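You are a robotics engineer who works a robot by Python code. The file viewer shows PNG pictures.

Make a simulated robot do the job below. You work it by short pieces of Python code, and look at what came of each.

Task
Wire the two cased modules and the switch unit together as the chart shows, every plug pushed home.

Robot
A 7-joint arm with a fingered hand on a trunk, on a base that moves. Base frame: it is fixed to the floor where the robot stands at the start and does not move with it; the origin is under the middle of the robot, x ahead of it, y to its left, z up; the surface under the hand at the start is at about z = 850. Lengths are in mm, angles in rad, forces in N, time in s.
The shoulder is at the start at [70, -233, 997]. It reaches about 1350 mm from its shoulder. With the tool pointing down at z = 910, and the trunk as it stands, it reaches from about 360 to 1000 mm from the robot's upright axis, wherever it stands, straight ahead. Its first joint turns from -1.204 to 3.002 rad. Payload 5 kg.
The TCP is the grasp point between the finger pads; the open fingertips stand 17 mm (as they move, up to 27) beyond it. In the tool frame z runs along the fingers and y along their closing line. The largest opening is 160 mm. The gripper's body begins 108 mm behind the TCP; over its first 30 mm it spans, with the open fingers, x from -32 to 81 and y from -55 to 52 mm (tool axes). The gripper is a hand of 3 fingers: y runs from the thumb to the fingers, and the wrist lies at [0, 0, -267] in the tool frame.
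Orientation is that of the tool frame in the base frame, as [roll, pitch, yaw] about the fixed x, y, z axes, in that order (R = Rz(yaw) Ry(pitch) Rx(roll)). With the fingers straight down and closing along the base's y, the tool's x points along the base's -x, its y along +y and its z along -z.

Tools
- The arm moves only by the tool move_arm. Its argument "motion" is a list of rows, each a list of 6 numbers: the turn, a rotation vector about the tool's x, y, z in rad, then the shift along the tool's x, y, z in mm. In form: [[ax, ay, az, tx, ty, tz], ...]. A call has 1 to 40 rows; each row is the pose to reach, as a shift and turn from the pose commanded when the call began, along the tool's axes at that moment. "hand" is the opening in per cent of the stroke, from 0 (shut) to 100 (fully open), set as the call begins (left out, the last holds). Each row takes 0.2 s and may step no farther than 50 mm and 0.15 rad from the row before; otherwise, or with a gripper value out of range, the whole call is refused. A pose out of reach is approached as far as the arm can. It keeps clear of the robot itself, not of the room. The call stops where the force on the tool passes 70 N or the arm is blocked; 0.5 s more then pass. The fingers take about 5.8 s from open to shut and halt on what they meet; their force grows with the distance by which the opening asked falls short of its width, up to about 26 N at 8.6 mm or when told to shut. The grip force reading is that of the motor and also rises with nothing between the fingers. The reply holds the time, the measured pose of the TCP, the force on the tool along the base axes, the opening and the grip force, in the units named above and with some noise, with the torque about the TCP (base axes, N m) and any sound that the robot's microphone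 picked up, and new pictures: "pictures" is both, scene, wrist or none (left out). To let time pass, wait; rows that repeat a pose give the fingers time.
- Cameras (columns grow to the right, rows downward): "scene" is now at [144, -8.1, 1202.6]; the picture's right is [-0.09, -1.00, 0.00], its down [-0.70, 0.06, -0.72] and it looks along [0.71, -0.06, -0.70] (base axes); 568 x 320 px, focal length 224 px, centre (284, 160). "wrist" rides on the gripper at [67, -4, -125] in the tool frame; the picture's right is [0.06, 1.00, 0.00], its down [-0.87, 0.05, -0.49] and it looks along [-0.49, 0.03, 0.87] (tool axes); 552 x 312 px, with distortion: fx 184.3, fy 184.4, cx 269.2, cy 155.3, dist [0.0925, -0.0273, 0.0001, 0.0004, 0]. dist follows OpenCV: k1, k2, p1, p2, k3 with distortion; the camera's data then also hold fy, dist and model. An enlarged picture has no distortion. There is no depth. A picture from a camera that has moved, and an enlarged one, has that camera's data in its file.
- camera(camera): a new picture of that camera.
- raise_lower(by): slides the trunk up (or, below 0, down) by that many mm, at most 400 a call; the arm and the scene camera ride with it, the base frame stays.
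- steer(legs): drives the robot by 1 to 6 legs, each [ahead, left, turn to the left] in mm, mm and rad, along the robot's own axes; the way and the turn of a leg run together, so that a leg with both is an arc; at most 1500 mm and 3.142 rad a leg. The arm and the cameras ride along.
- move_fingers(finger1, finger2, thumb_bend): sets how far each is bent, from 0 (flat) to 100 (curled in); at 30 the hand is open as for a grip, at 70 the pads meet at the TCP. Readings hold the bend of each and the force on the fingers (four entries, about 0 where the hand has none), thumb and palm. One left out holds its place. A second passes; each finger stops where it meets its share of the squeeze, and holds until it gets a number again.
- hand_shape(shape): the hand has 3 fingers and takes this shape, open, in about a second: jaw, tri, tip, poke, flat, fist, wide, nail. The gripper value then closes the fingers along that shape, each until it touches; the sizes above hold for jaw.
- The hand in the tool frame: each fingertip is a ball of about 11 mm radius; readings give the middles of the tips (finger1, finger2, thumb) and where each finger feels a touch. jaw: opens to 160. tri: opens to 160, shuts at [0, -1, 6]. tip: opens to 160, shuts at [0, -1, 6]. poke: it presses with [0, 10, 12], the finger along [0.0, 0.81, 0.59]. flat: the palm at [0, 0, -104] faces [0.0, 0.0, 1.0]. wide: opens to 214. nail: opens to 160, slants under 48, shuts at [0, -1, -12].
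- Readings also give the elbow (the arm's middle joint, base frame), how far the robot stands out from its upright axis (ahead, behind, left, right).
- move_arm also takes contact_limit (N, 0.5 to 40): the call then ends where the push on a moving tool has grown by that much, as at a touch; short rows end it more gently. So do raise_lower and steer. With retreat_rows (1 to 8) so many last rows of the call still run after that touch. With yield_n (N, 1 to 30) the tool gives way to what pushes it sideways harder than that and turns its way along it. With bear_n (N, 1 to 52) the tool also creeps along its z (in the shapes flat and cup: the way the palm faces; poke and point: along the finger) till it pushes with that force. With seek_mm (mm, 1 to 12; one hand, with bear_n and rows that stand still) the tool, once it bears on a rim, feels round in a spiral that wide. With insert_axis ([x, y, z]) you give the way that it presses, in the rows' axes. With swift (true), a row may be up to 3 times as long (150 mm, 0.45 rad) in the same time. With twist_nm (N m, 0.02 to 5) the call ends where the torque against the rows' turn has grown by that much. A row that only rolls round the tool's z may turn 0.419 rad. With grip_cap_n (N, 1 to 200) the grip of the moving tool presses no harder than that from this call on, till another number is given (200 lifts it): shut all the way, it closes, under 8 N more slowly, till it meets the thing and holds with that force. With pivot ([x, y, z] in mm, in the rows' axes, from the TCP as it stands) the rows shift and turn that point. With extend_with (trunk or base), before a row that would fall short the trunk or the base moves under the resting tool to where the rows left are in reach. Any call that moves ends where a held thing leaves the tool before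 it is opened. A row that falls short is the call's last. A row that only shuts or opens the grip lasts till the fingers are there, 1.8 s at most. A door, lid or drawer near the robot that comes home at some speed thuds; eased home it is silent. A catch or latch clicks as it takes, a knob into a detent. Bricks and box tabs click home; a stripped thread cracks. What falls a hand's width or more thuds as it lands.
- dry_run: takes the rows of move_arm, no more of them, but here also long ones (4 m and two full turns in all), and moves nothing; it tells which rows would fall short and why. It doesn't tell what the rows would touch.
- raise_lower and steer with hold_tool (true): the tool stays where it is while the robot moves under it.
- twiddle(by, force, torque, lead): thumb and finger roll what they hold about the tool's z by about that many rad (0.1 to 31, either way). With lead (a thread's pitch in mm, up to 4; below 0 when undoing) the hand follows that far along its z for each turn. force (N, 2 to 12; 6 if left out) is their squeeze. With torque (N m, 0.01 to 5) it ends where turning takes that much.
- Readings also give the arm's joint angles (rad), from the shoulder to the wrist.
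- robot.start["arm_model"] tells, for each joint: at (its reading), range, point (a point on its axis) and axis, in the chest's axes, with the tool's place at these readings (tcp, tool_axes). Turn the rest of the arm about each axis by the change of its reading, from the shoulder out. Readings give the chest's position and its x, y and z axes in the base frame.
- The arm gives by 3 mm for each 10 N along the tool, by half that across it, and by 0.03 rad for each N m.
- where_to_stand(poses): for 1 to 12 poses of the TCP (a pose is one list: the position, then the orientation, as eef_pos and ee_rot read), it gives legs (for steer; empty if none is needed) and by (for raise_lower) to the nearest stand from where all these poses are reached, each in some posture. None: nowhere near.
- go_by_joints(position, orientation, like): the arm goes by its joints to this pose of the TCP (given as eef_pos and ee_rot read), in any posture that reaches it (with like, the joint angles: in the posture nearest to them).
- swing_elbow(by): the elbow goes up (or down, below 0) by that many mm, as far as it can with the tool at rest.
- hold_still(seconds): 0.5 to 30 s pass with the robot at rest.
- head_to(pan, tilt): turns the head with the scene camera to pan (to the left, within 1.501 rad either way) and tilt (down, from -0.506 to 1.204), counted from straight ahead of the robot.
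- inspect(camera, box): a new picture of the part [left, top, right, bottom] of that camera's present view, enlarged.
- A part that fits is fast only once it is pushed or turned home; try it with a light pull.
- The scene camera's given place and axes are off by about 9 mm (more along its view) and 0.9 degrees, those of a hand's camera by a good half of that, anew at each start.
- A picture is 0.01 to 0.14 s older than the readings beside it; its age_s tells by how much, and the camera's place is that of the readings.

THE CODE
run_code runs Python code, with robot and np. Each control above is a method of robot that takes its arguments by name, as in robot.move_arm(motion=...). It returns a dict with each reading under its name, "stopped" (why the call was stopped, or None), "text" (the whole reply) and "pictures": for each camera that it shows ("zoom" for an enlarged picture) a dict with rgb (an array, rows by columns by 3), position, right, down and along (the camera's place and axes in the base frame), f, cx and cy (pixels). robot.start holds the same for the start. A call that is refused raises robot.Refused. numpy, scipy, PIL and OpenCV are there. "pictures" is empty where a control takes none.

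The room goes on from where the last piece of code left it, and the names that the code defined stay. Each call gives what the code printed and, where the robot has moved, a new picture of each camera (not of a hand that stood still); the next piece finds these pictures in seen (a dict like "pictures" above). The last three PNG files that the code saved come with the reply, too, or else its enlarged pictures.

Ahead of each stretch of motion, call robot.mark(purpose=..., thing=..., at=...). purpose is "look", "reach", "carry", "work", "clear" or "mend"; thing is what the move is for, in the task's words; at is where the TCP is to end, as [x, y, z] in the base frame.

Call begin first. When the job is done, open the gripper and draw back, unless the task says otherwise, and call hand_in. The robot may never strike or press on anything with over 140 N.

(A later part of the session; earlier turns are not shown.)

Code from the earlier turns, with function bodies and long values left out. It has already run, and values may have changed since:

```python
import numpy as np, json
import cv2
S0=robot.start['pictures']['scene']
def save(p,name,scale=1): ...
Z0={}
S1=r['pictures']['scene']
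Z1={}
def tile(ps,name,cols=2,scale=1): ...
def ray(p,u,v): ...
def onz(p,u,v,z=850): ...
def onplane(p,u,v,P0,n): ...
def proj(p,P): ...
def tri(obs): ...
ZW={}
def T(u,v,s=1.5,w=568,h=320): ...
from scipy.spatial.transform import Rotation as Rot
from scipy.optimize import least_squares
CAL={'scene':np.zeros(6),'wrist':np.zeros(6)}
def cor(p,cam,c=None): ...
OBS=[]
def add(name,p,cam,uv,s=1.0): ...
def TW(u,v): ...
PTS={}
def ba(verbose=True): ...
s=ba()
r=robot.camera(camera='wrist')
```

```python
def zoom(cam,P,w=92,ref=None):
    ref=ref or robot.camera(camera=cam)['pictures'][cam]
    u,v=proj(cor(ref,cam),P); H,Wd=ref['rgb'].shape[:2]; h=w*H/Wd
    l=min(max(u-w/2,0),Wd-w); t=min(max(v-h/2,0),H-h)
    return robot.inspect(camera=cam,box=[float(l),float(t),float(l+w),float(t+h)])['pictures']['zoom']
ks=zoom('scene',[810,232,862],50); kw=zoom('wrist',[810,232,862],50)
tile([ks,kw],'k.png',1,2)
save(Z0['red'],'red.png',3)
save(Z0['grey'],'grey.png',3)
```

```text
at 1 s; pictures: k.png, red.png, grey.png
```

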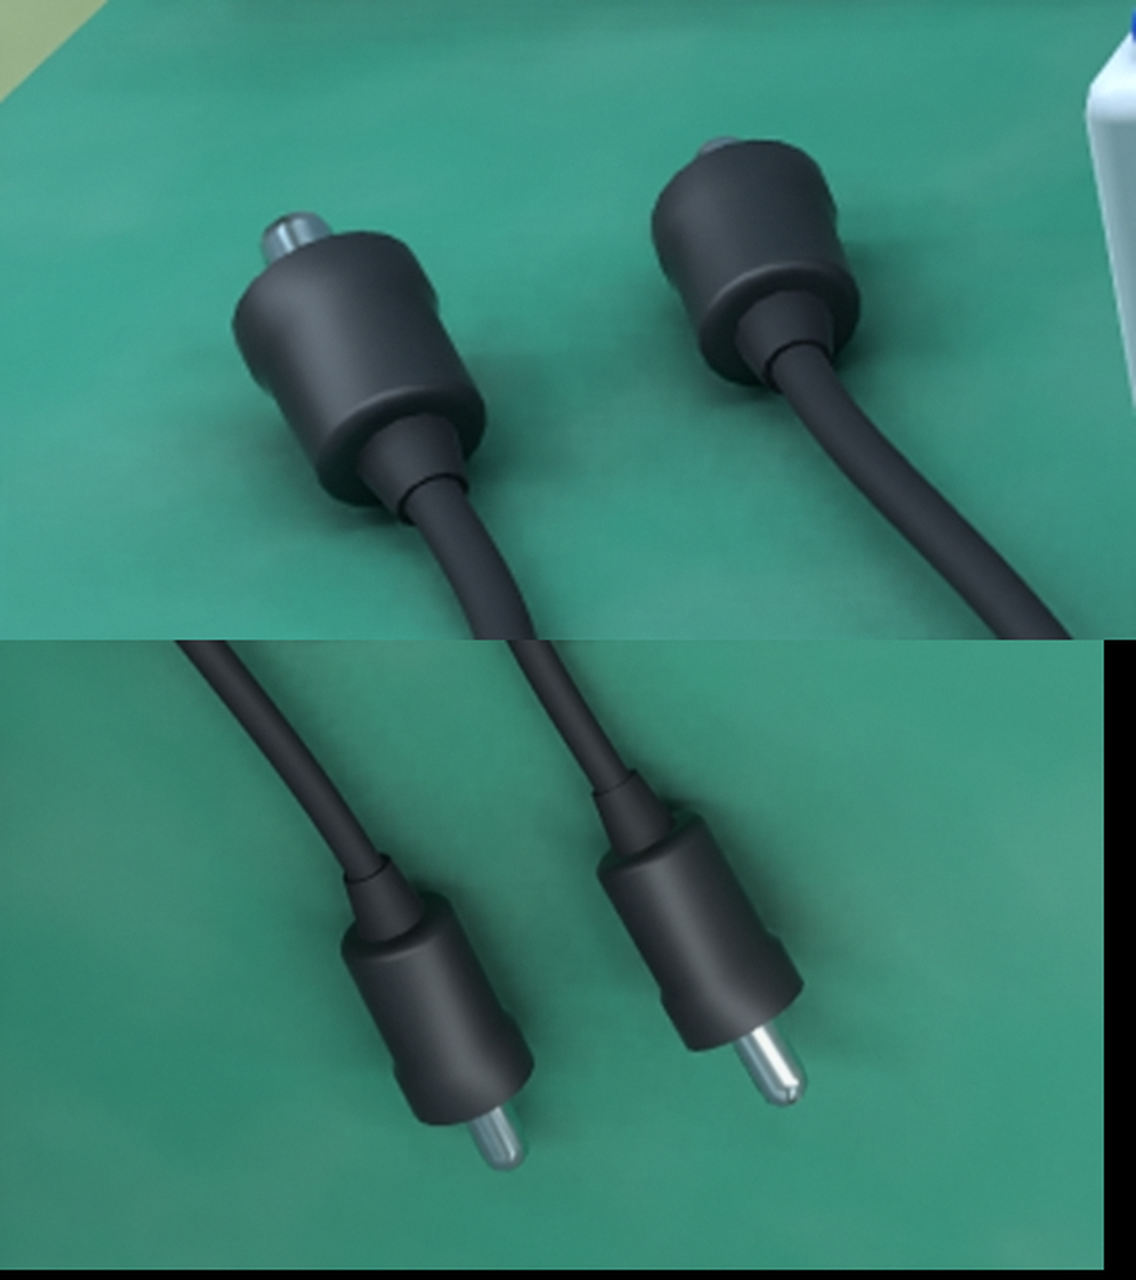

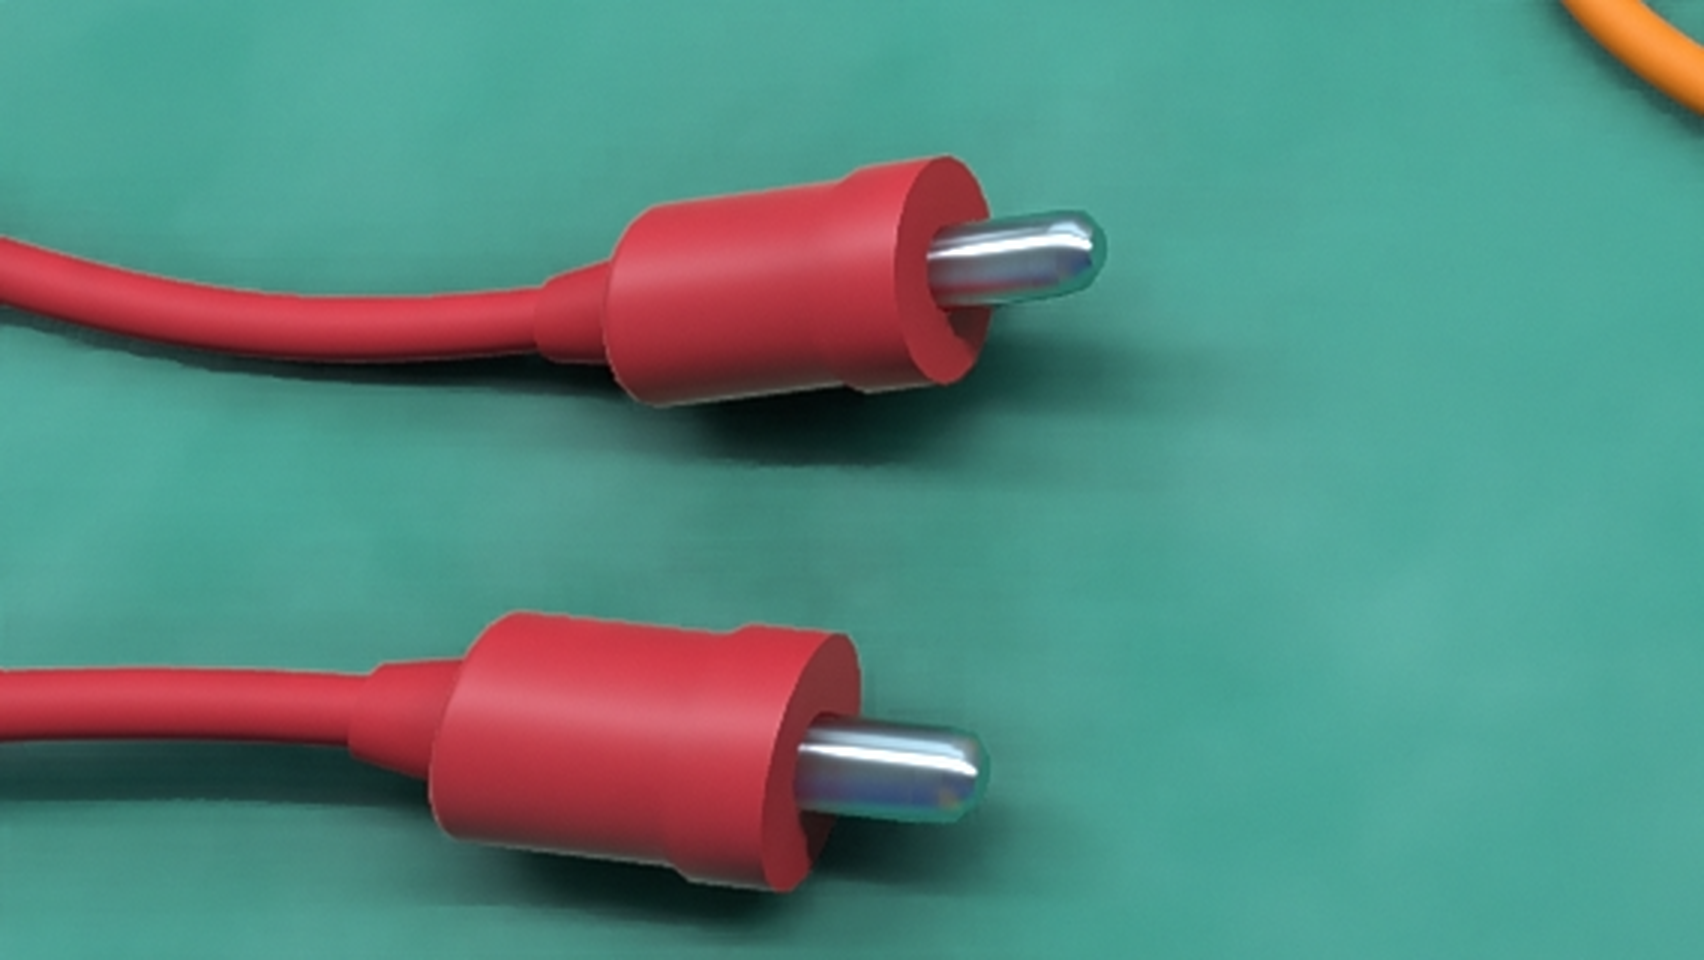

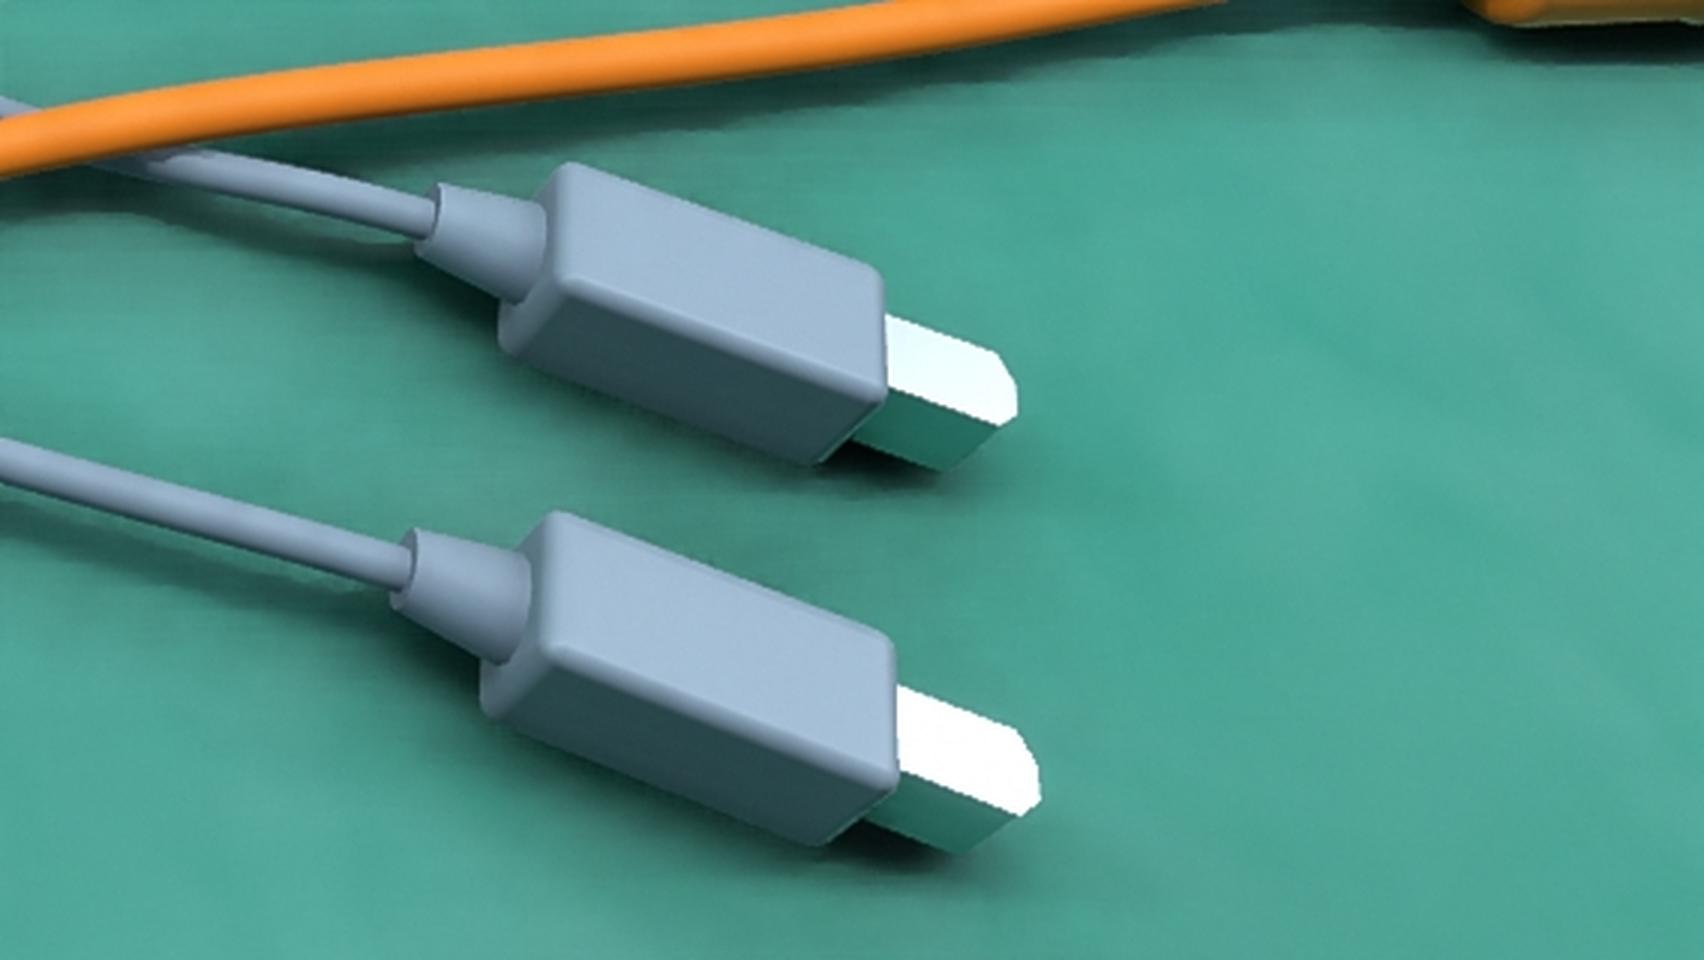

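```python
def Rypr(y,p,r=0): return Rot.from_euler('ZYX',[y,-p,r]).as_matrix()   # p>0: nose up ; plug frame x along the pin
def sdpoly(P,V):
    d=np.full(P.shape[:-1],1e9); ins=np.zeros(P.shape[:-1],bool)
    for i in range(len(V)):
        a=V[i];b=V[(i+1)%len(V)];e=b-a;w=P-a
        t=np.clip((w@e)/(e@e+1e-12),0,1); d=np.minimum(d,np.linalg.norm(w-t[...,None]*e,axis=-1))
        c=((a[1]>P[...,1])!=(b[1]>P[...,1]))&(P[...,0]<e[0]*(P[...,1]-a[1])/(e[1]+1e-12)+a[0]); ins^=c
    return np.where(ins,-d,d)
RD=np.array([32,10,11,9,16,4,10.]) # L, r body, r collar, collar len, pin len, pin r, relief len
def sd_round(X,D=None):
    L,r1,r2,lc,lp,rp,lr=RD if D is None else D
    pr=[(lp,1.2),(lp-.5,2.4),(lp-1.5,rp-.6),(lp-3,rp),(0,rp),(0,r2),(-lc,r2),(-lc-1.2,r1),(-L+1.5,r1),(-L,r1-1.5),(-L,6),(-L-lr,4.3),(-L-lr,3.2),(-L-lr-6,3.2)]
    V=np.array(pr+[(a,-b) for a,b in pr[::-1]])
    return sdpoly(np.stack([X[...,0],np.hypot(X[...,1],X[...,2])],-1),V)
GD=np.array([34,9,8,14,6,4,10.]) # L, half w, half h, tip len, tip hw, tip hh, relief
def sdbox(X,c,h,rr):
    q=np.abs(X-c)-(np.array(h)-rr); return np.linalg.norm(np.maximum(q,0),axis=-1)+np.minimum(q.max(-1),0)-rr
def sd_grey(X,D=None):
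    L,hw,hh,lp,tw,th,lr=GD if D is None else D
    a=sdbox(X,np.array([-L/2,0,0]),[L/2,hw,hh],1.5); b=sdbox(X,np.array([lp/2-2,0,0]),[lp/2+2,tw,th],0.6)
    pr=[(-L+1,5.5),(-L-lr,4.0),(-L-lr,2.2),(-L-lr-6,2.2)]; V=np.array(pr+[(a_,-b_) for a_,b_ in pr[::-1]])
    c=sdpoly(np.stack([X[...,0],np.hypot(X[...,1],X[...,2])],-1),V)
    return np.minimum(np.minimum(a,b),c)
def rays(p,UV):
    UV=np.array(UV,float)
    if p.get('dist') is not None:
        K=np.array([[p['f'],0,p['cx']],[0,p.get('fy',p['f']),p['cy']],[0,0,1]]); xy=cv2.undistortPoints(UV[:,None],K,np.array(p['dist'],float))[:,0]
    else: xy=(UV-[p['cx'],p['cy']])/p['f']
    d=p['along']+xy[:,:1]*p['right']+xy[:,1:]*p['down']; return np.array(p['position'],float),d/np.linalg.norm(d,axis=1)[:,None]
def raymin(o,d,pose,sd,D=None,step=.5,full=False):
    R=Rypr(*pose[3:]); ol=R.T@(o-pose[:3]); dl=d@R
    t0=(np.array([-14,0,0])-ol)@dl.T
    t=t0[:,None]+np.arange(-40,40,2.)[None]; X=ol+dl[:,None]*t[...,None]; k=sd(X,D).argmin(1)
    t=t[np.arange(len(d)),k][:,None]+np.arange(-2,2.01,.2)[None]; X=ol+dl[:,None]*t[...,None]; v=sd(X,D); k=v.argmin(1)
    return (v.min(1),X[np.arange(len(d)),k]) if full else v.min(1)
def notgreen(p):
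    hsv=cv2.cvtColor(cv2.GaussianBlur(np.ascontiguousarray(p['rgb']).astype(np.uint8),(3,3),0),cv2.COLOR_RGB2HSV)
    g=(hsv[...,0]>68)&(hsv[...,0]<94)&(hsv[...,1]>85)
    return cv2.morphologyEx((~g).astype(np.uint8),cv2.MORPH_OPEN,np.ones((3,3),np.uint8))
def contour(m,step=3):
    cs,_=cv2.findContours(m,cv2.RETR_EXTERNAL,cv2.CHAIN_APPROX_NONE)
    return np.vstack([c[::step,0] for c in cs if len(c)>40]).astype(float)+.5
def fit(views,pose,sd,D0,freeD=False,ztab=None,gates=(5,2.5,1.2),roll=False):
    pose=np.array(list(pose)+[0]*(6-len(pose)),float); D=np.array(D0,float)
    RY=[rays(p,uv) for p,uv in views]
    for g in gates:
        sel=[]
        for o,d in RY:
            v,X=raymin(o,d,pose,sd,D,full=True); sel.append((o,d[(abs(v)<g)&(X[:,0]>-D[0]-D[6]-2)]))
        p0=pose.copy()
        def res(x):
            DD=x[6:] if freeD else D
            r=[raymin(o,d,x[:6],sd,DD) for o,d in sel if len(d)]
            r.append([(x[5]-p0[5])*(1 if roll else 100)]); r.append((x[:3]-p0[:3])*.01)
            if freeD: r.append((DD-D0)*.05)
            if ztab is not None:
                if sd is sd_round: low=min(x[2]-(DD[0]-1)*np.sin(x[4])-DD[1]*np.cos(x[4]),x[2]-DD[1]*np.cos(x[4]))
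                else: low=min(x[2]-(DD[0]-1)*np.sin(x[4])-DD[2],x[2]-DD[2])
                r.append([(low-ztab)*.25]*60)
            return np.concatenate(r)
        x0=np.r_[pose,D] if freeD else pose
        s=least_squares(res,x0,loss='soft_l1',f_scale=.3,x_scale=np.r_[1,1,1,.03,.03,.03,np.ones(len(x0)-6)],max_nfev=25)
        pose=s.x[:6]
        if freeD: D=s.x[6:]
    return pose,D,float(np.sqrt(np.mean(s.fun**2))),[len(d) for o,d in sel]
def overlay(p,items,scale=2):
    im=cv2.resize(np.ascontiguousarray(p['rgb']).astype(np.uint8),None,fx=scale,fy=scale,interpolation=cv2.INTER_CUBIC)
    def pl(Ps,pose,c):
        R=Rypr(*pose[3:]); q=np.array([proj(p,pose[:3]+R@np.array(x,float)) for x in Ps])*scale
        if np.all(np.abs(q)<1e4): cv2.polylines(im,[np.round(q*8).astype(np.int32)],True,c,1,cv2.LINE_AA,3)
    a=np.linspace(0,2*np.pi,40,endpoint=False)
    for pose,kind in items:
        if kind=='r':
            L,r1,r2,lc,lp,rp,lr=RD
            for s_,r_ in [(0,r2),(-L+1.5,r1),(lp-3,rp),(lp,.5),(-L-lr,4.3)]: pl([(s_,r_*np.cos(t),r_*np.sin(t)) for t in a],pose,(255,255,0))
        else:
            L,hw,hh,lp,tw,th,lr=GD
            for s_,w,h in [(0,hw,hh),(-L,hw,hh),(lp,tw,th),(0,tw,th)]: pl([(s_,w,h),(s_,-w,h),(s_,-w,-h),(s_,w,-h)],pose,(255,255,0))
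    return im
def show(n,f): print(n,f[0][:3],np.degrees(f[0][3:]),f[1],round(f[2],2),f[3])
pr=cor(Z0['red'],'scene'); uv=contour(notgreen(pr))
F={}
for n,fr,bk in [('r1',(942,268),(650,303)),('r2',(812,762),(480,725))]:
    a=onz(pr,fr[0]/3,fr[1]/3,864); b=onz(pr,bk[0]/3,bk[1]/3,860)
    F[n]=fit([(pr,uv)],[*a,np.arctan2(*(a-b)[[1,0]]),.12],sd_round,RD,True,849); show(n,F[n])
pk=cor(ks,'scene');pw=cor(kw,'wrist')
for n,fr,bk in [('k1',(745,1005-640),(650,845-640)),('k2',(475,1080-640),(393,925-640))]:
    a=onz(pw,fr[0]/2,fr[1]/2,867); b=onz(pw,bk[0]/2,bk[1]/2,861)
    F[n]=fit([(pk,contour(notgreen(pk))),(pw,contour(notgreen(pw)))],[*a,np.arctan2(*(a-b)[[1,0]]),.15],sd_round,RD,True); show(n,F[n])
pg=cor(Z0['grey'],'scene'); uv=contour(notgreen(pg))
for n,fr,bk in [('g1',(850,365),(535,258)),('g2',(858,740),(520,615))]:
    a=onz(pg,fr[0]/3,fr[1]/3,857); b=onz(pg,bk[0]/3,bk[1]/3,857)
    F[n]=fit([(pg,uv)],[*a,np.arctan2(*(a-b)[[1,0]]),0],sd_grey,GD,True,849); show(n,F[n])
tile([overlay(pr,[(F[k][0],'r') for k in('r1','r2')],1.5),overlay(pg,[(F[k][0],'g') for k in('g1','g2')],1.5),overlay(pk,[(F[k][0],'r') for k in('k1','k2')],1.5),overlay(pw,[(F[k][0],'r') for k in('k1','k2')],1.5)],'ov.png')
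```

```text
r1 [308.46  82.21 863.82] [-91.45   9.55  -0.  ] [32.59  9.72 10.73  9.2  13.42  2.89  8.99] 0.12 [139]
r2 [263.86  89.88 863.17] [-102.71    8.42   -0.  ] [32.9   9.6  10.55  8.01 15.89  3.08 10.31] 0.13 [159]
k1 [817.35 261.99 865.27] [31.94 12.08  0.  ] [28.22  8.27  9.42  6.14 15.78  2.84 11.02] 0.4 [118, 114]
k2 [838.11 220.26 859.65] [23.95  3.84  0.  ] [27.78  8.19  9.14  5.98 14.21  2.49 10.17] 0.36 [100, 111]
g1 [ 282.99 -243.92  861.06] [-120.6     4.47   -0.  ] [24.21  6.34 10.26 22.09 13.05  0.05  9.71] 0.16 [184]
g2 [ 246.   -230.71  863.69] [-118.      6.89    0.02] [30.84  4.14 11.12 14.21  3.79  1.38  9.22] 0.42 [153]
at 1 s; pictures: ov.png
```

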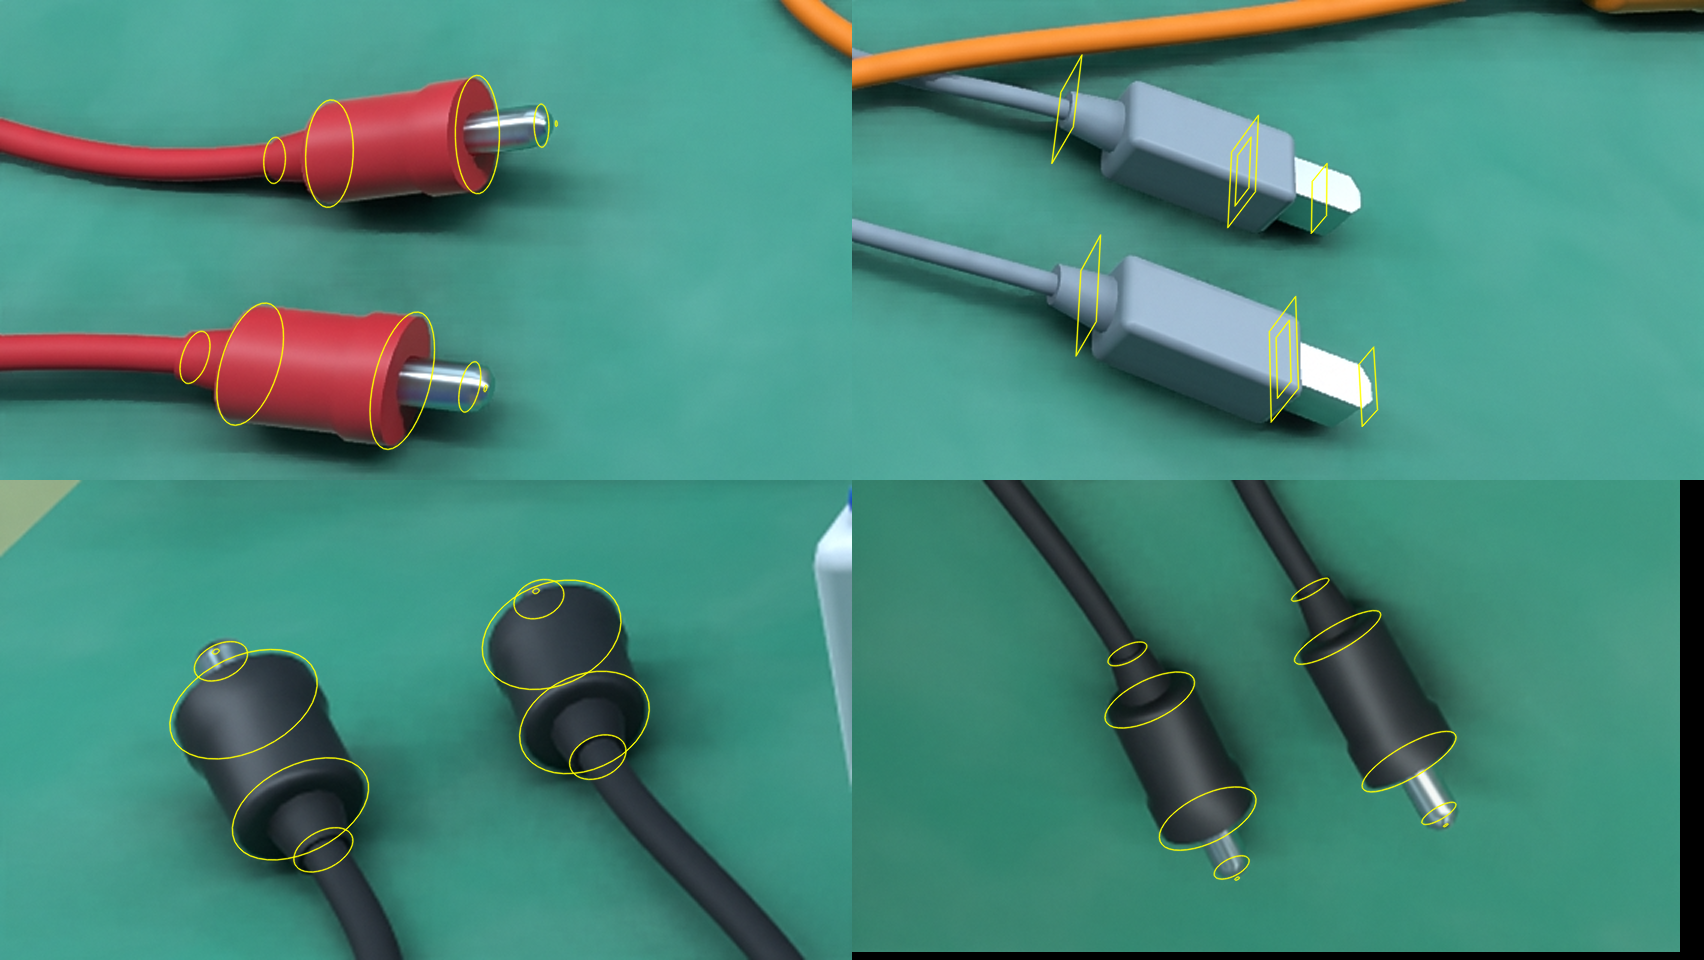

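```python
s0=cor(S0,'scene'); s1=cor(S1,'scene'); w1=cor(r['pictures']['wrist'],'wrist')
print('shelf FL',tri([(s0,216,52),(s1,177.5,188.5),(w1,583/3,490/3)]))
print('shelf BL',tri([(s0,235,27),(s1,197.5,161),(w1,578/3,684/3)]))
zs=tri([(s0,216,52),(s1,177.5,188.5),(w1,583/3,490/3)])[0][2]
print('shelf FR',onz(s1,444,177.5,zs),'chart bl',onz(s1,232,181,zs),'br',onz(s1,385,177,zs))
print('A top',tri([(cor(Z1['A'],'scene'),*T(18,92)),(cor(ZW['A'],'wrist'),*TW(657,275))]))
print('table near edge',onz(s0,0,298,849),onz(s0,380,319,849),'left edge',onz(s0,0,262,849),onz(s0,167,82,849))
def plen(p,pts,z=853):
    P=np.array([onz(p,*q,z) for q in pts]); return round(np.linalg.norm(np.diff(P,axis=0),axis=1).sum()),P[:,:2].round()
print('black',plen(cor(ZW['blk'],'wrist'),[TW(*q) for q in [(1163,366),(1130,315),(1080,255),(1040,190),(1023,125),(1035,88),(1070,76),(1110,92),(1150,155),(1175,240),(1195,300),(1221,342)]]))
print('red',plen(s0,[(190,250),(165,249),(130,238),(105,234),(80,241),(65,260),(70,272),(95,277),(140,275),(180,274)])[0])
print('org',plen(s0,[(445,204),(400,206),(350,200),(300,195),(270,199),(253,215),(258,232),(290,244),(330,242),(380,233),(420,228),(457,222)]))
print('grey',plen(s0,[(400,239),(370,233),(335,215),(300,189),(260,168),(215,154),(185,157),(176,172),(190,191),(225,206),(255,213),(300,231),(345,247),(398,263)]))
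AM=robot.start['arm_model']
def Rtool(yaw,pitch,a=np.radians(5),psi=np.radians(11),roll=0):
    return Rypr(yaw,pitch,roll)@Rypr(0,a)@Rypr(psi,0)@np.diag([-1.,1,-1])
def eul(R): return Rot.from_matrix(R).as_euler('xyz')
tests={'k2':([815,210,871],24,4),'k1':([796,249,871],32,11),'Am':([575,-58,914],-9,0),'Sp':([592,-289,914],-8,0),'Bd':([478,-511,914],-10,0),'Ad':([598,81,914],-9,0),'r1':([309,107,871],-91,9),'r2':([269,114,871],-103,9),'g1':([290,-225,871],-118,0),'g2':([257,-207,871],-118,0),'o1':([360,-350,871],-93,9),'o2':([322,-350,871],-93,9)}
PO={k:[*map(float,p),*map(float,eul(Rtool(np.radians(y),np.radians(pt))))] for k,(p,y,pt) in tests.items()}
for k in PO: print(k,robot.where_to_stand(poses=[PO[k]])['text'])
print(robot.where_to_stand(poses=list(PO.values()))['text'])
```

```text
shelf FL (array([ 696.66,  101.82, 1023.82]), [2.4, 3.2, 5.05])
shelf BL (array([ 909.32,   74.  , 1025.05]), [1.37, 1.63, 2.06])
shelf FR [ 609.09 -615.7  1023.82] chart bl [ 717.37  -31.17 1023.82] br [ 650.32 -452.33 1023.82]
A top (array([631.01, 114.99, 986.92]), [1.06, 1.06])
table near edge [264.88 377.9  849.  ] [ 196.94 -145.71  849.  ] left edge [317.43 417.54 849.  ] [934.11 337.09 849.  ]
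black (419, array([[801., 203.],
       [764., 183.],
       [724., 153.],
       [683., 132.],
       [643., 125.],
       [622., 133.],
       [614., 153.],
       [622., 175.],
       [657., 196.],
       [710., 211.],
       [751., 223.],
       [780., 240.]]))
red 414
org (785, array([[ 364., -341.],
       [ 366., -252.],
       [ 387., -161.],
       [ 406.,  -65.],
       [ 401.,   -6.],
       [ 368.,   26.],
       [ 334.,   17.],
       [ 308.,  -35.],
       [ 307., -102.],
       [ 316., -192.],
       [ 319., -267.],
       [ 325., -340.]]))
grey (994, array([[ 302., -222.],
       [ 317., -175.],
       [ 357., -123.],
       [ 421.,  -67.],
       [ 486.,   13.],
       [ 539.,  117.],
       [ 533.,  184.],
       [ 487.,  193.],
       [ 433.,  152.],
       [ 392.,   79.],
       [ 372.,   23.],
       [ 330.,  -55.],
       [ 296., -125.],
       [ 264., -201.]]))
k2 legs: []
by: 0.0
k1 legs: []
by: 0.0
Am legs: []
by: 0.0
Sp legs: []
by: 0.0
Bd legs: []
by: 0.0
Ad legs: []
by: 0.0
r1 legs: [[0.0, -75.0, 0.0]]
by: 0.0
r2 legs: [[-75.0, -75.0, 0.0]]
by: 0.0
g1 legs: []
by: -200.0
g2 legs: [[-75.0, 0.0, 0.0]]
by: -200.0
o1 legs: []
by: -200.0
o2 legs: []
by: -200.0
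legs: [[-75.0, 375.0, 0.0]]
by: -200.0
at 1 s; pictures: scene, wrist
```

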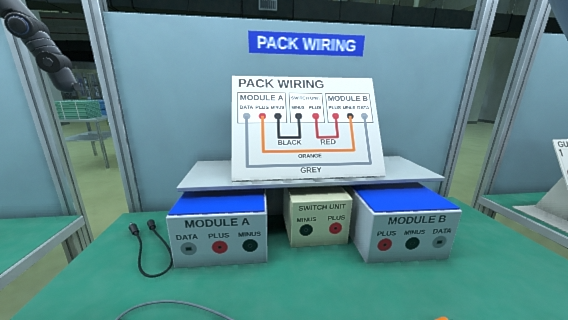

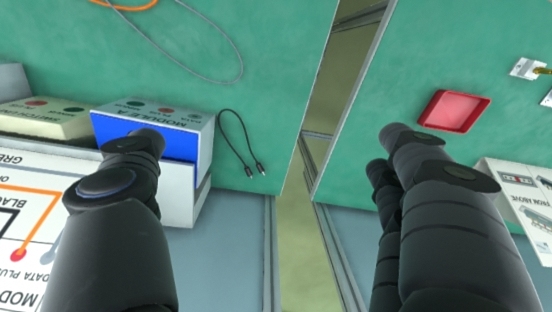

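```python
from scipy.interpolate import CubicSpline,PchipInterpolator
from scipy.spatial.transform import Slerp,RotationSpline
def state(n=3):
    rs=[robot.camera(camera='wrist') for _ in range(1)]
    return rs[0]
print(state().keys())
LAST=dict(p=np.array([522.0,267.2,1266.5]),R=Rot.from_euler('xyz',[3.141,-0.001,-3.141]).as_matrix())
CMD=dict(LAST)
def upd(r):
    LAST['p']=np.array(r['eef_pos'],float); LAST['R']=Rot.from_euler('xyz',r['ee_rot']).as_matrix(); LAST['r']=r
def brief(r):
    print('t',r['time_s'],'stop:',r['stopped'],'pos',r['eef_pos'],'F',r['force'],'T',r['ft_torque'],'gap',r['finger_gap'],'grip',r['grasp_force'])
    print('  ff',r['finger forces'],'tips',r['fingertips'],'bend',r['bend'],'q',r['joint angles'])
    known=('time_s','eef_pos','ee_rot','force:','ft_torque','finger_gap','grasp_force','shape','bend','finger forces','fingertips','joint angles','elbow','trunk travel','robot x','stands out','chest','head pan')
    for l in r['text'].split('\n'):
        if not l.startswith(known): print('  >',l)
    print('  meas-cmd',LAST['p']-CMD['p'],np.degrees(Rot.from_matrix(LAST['R']@CMD['R'].T).as_rotvec()))
def torows(poses):
    return [[*map(float,Rot.from_matrix(CMD['R'].T@R).as_rotvec()),*map(float,CMD['R'].T@(np.array(p)-CMD['p']))] for p,R in poses]
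def path(wps,v=35,w=.11,nmin=1,ease=True):
    P=np.array([CMD['p']]+[np.array(p,float) for p,_ in wps]); Rs=Rot.from_matrix([CMD['R']]+[R for _,R in wps])
    dt=np.maximum(np.linalg.norm(np.diff(P,axis=0),axis=1)/v,(Rs[:-1].inv()*Rs[1:]).magnitude()/w)+1e-6
    t=np.r_[0,np.cumsum(dt)]; sp=PchipInterpolator(t,P); sl=Slerp(t,Rs)
    n=max(nmin,int(np.ceil(t[-1]*(1.2 if ease else 1))))
    while True:
        u=np.arange(0,n+1)/n
        if ease and n>3:
            vel=np.minimum(1,np.minimum((np.arange(n)+.7)/min(3,n/3),(n-np.arange(n)-.5)/min(4,n/2.5))); u=np.r_[0,np.cumsum(vel)]/vel.sum()
        tt=np.clip(u*t[-1],0,t[-1]); Q=sp(tt); RR=sl(tt)
        if np.linalg.norm(np.diff(Q,axis=0),axis=1).max()<49 and (RR[:-1].inv()*RR[1:]).magnitude().max()<.145: break
        n+=1
    return list(zip(Q[1:],RR[1:].as_matrix()))
def run(poses,quiet=False,**kw):
    r=robot.move_arm(motion=torows(poses),**kw); upd(r)
    if r['stopped'] or any(k in kw for k in('bear_n','yield_n')): CMD.update(p=LAST['p'].copy(),R=poses[-1][1] if np.allclose(poses[-1][1],CMD['R'],atol=1e-4) else LAST['R'].copy())
    else: CMD.update(p=np.array(poses[-1][0],float),R=poses[-1][1])
    if not quiet: brief(r)
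    return r
def dry(poses): print(len(poses),'rows;',robot.dry_run(motion=torows(poses))['text'])
def grasp(pose,sA=-14,h=4,a=5,psi=11,zt=10,hw=10,dt=0):
    Rp=Rypr(pose[3],pose[4]); R=Rtool(pose[3],pose[4],np.radians(a),np.radians(psi))
    g=(2*(hw+11)-15*np.sin(np.radians(psi)))/np.cos(np.radians(psi))
    A=pose[:3]+Rp@np.array([sA,hw+11+dt,h])
    return A-R@np.array([-15,g/2-.5,zt]),R
gp,gR=grasp(F['k2'][0]); print(gp,eul(gR))
hov=gp-gR[:,2]*70
ps=path([(hov+[-60,15,120],gR),(hov,gR)],nmin=23)
dry(ps+[(gp,gR)])
```

```text
dict_keys(['stopped', 'text', 'taken', 'pictures'])
[814.13 208.58 870.89] [-3.11  0.15 -2.53]
24 rows; every row is in reach
fingertips at the last pose, as now bent (base frame): [[751.0, 275.0, 860.0], [775.0, 292.0, 865.0], [866.0, 134.0, 870.0]]
at 1 s; pictures: scene, wrist
```

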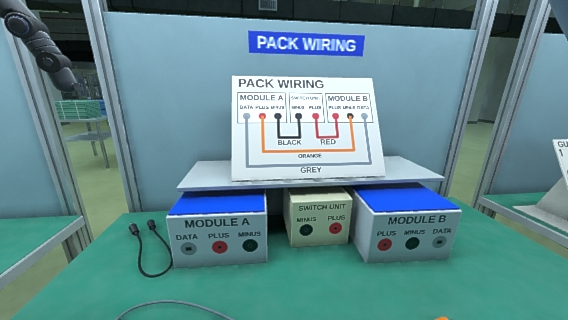

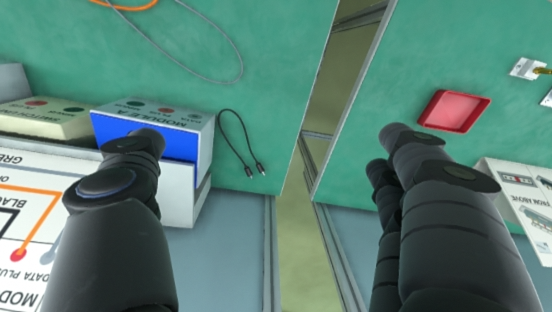

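```python
def mark(pu,th,p): robot.mark(purpose=pu,thing=th,at=[float(round(x,1)) for x in p])
mark('reach','first plug of the black lead',gp)
r=run(ps,hand=16.5)
w2=robot.camera(camera='wrist')['pictures']['wrist']
kw2=zoom('wrist',[815,232,860],130,w2); ks2=zoom('scene',[805,215,905],110)
tile([kw2,ks2],'a.png',1,2)
```

```text
t 6.8 stop: None pos [803.8, 206.8, 940.9] F [0.7, 0.2, 0.4] T [0.0, 0.0, 0.02] gap 27.6 grip 0.0
  ff [0.0, 0.0, 0.0, 0.0, 0.0, 0.0] tips [[15.1, 23.8, 6.0], [-14.7, 23.7, 6.1], [0.9, -25.7, 5.3]] bend [64.0, 64.0, 63.0] q [2.384, -0.073, -2.185, 1.449, -0.902, 0.738, 0.984]
  > joints allow a turn about the tool's z of: [2.269, -4.363]
  meas-cmd [-0.5   2.59  0.84] [-0.06 -0.01 -0.05]
at 7 s; pictures: scene, wrist, a.png
```

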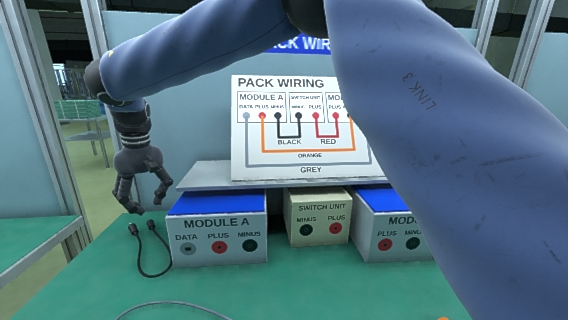

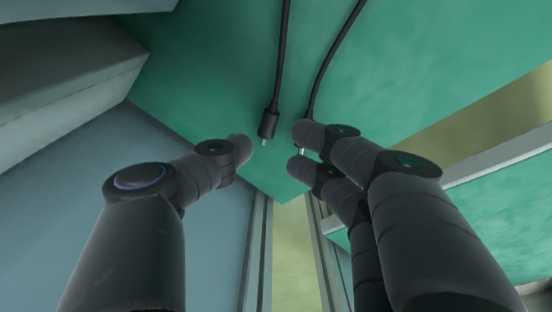

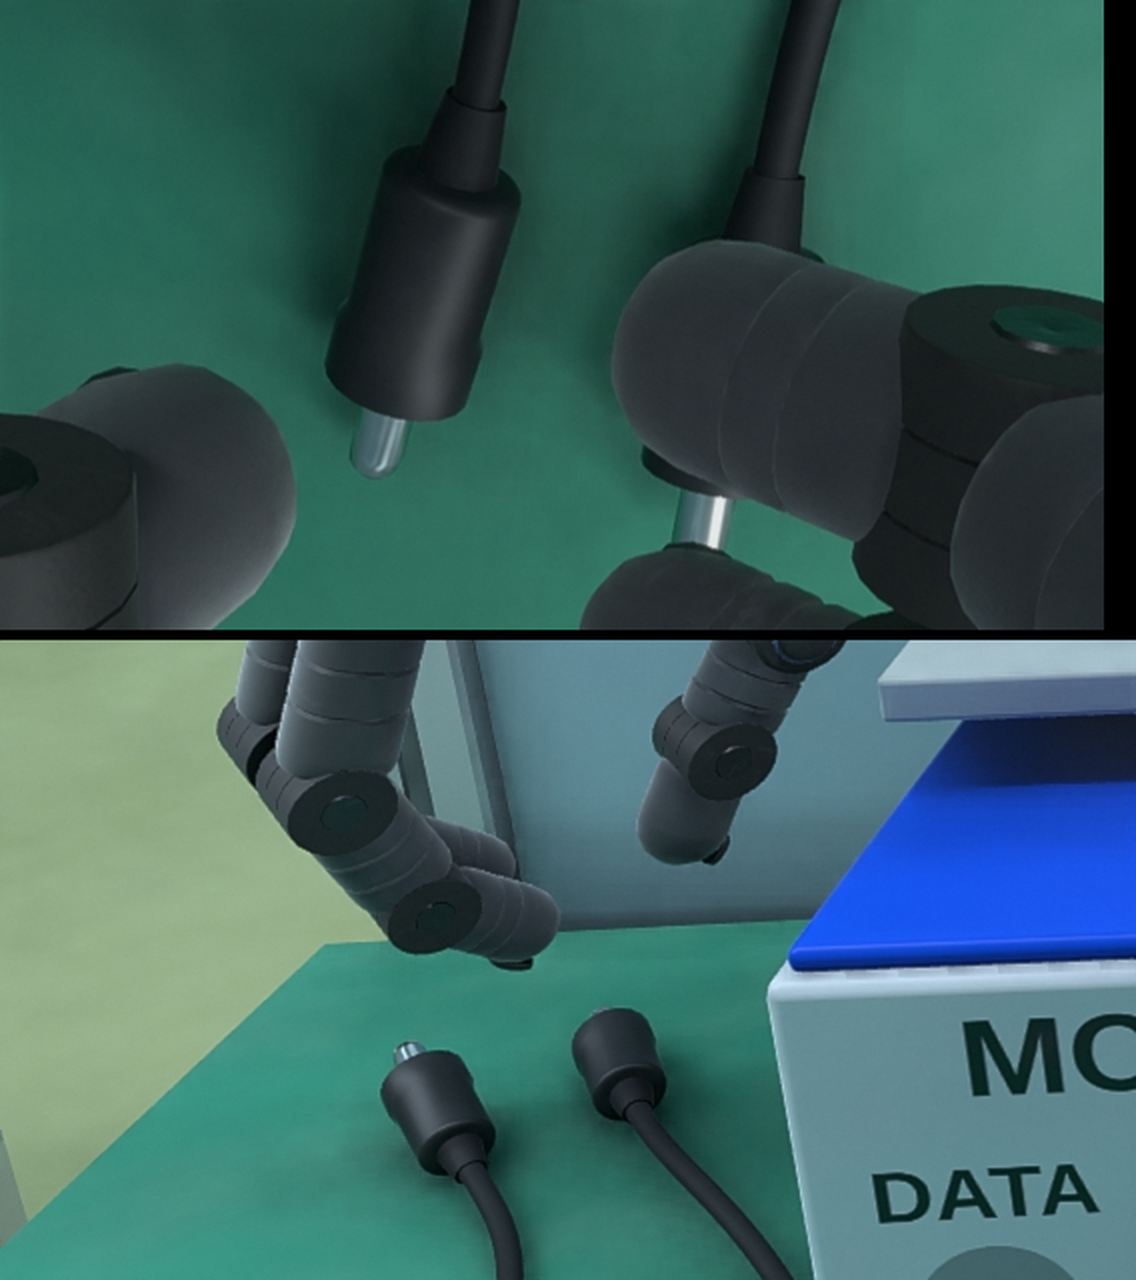

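```python
hs=robot.inspect(camera='scene',box=[70,140,212,220])['pictures']['zoom']
w2=robot.camera(camera='wrist')['pictures']['wrist']
save(hs,'hs.png',3); save(w2,'hw.png',3)
print({a:b for a,b in w2.items() if a!='rgb'})
print(LAST['R'].T@(w2['position']-LAST['p']))
print(robot.camera(camera='wrist')['taken'])
```

```text
{'position': array([ 734.5,  157. , 1055. ]), 'right': array([-0.62,  0.78, -0.04]), 'down': array([0.6 , 0.51, 0.61]), 'along': array([ 0.5 ,  0.36, -0.79]), 'f': 184.3, 'cx': 269.2, 'cy': 155.3, 'fy': 184.4, 'dist': array([ 0.09, -0.03,  0.  ,  0.  ,  0.  ]), 'model': 'radial', 'age_s': 0.03}
[  67.2    -4.83 -125.55]
at 7 s; pictures: hs.png, hw.png
```

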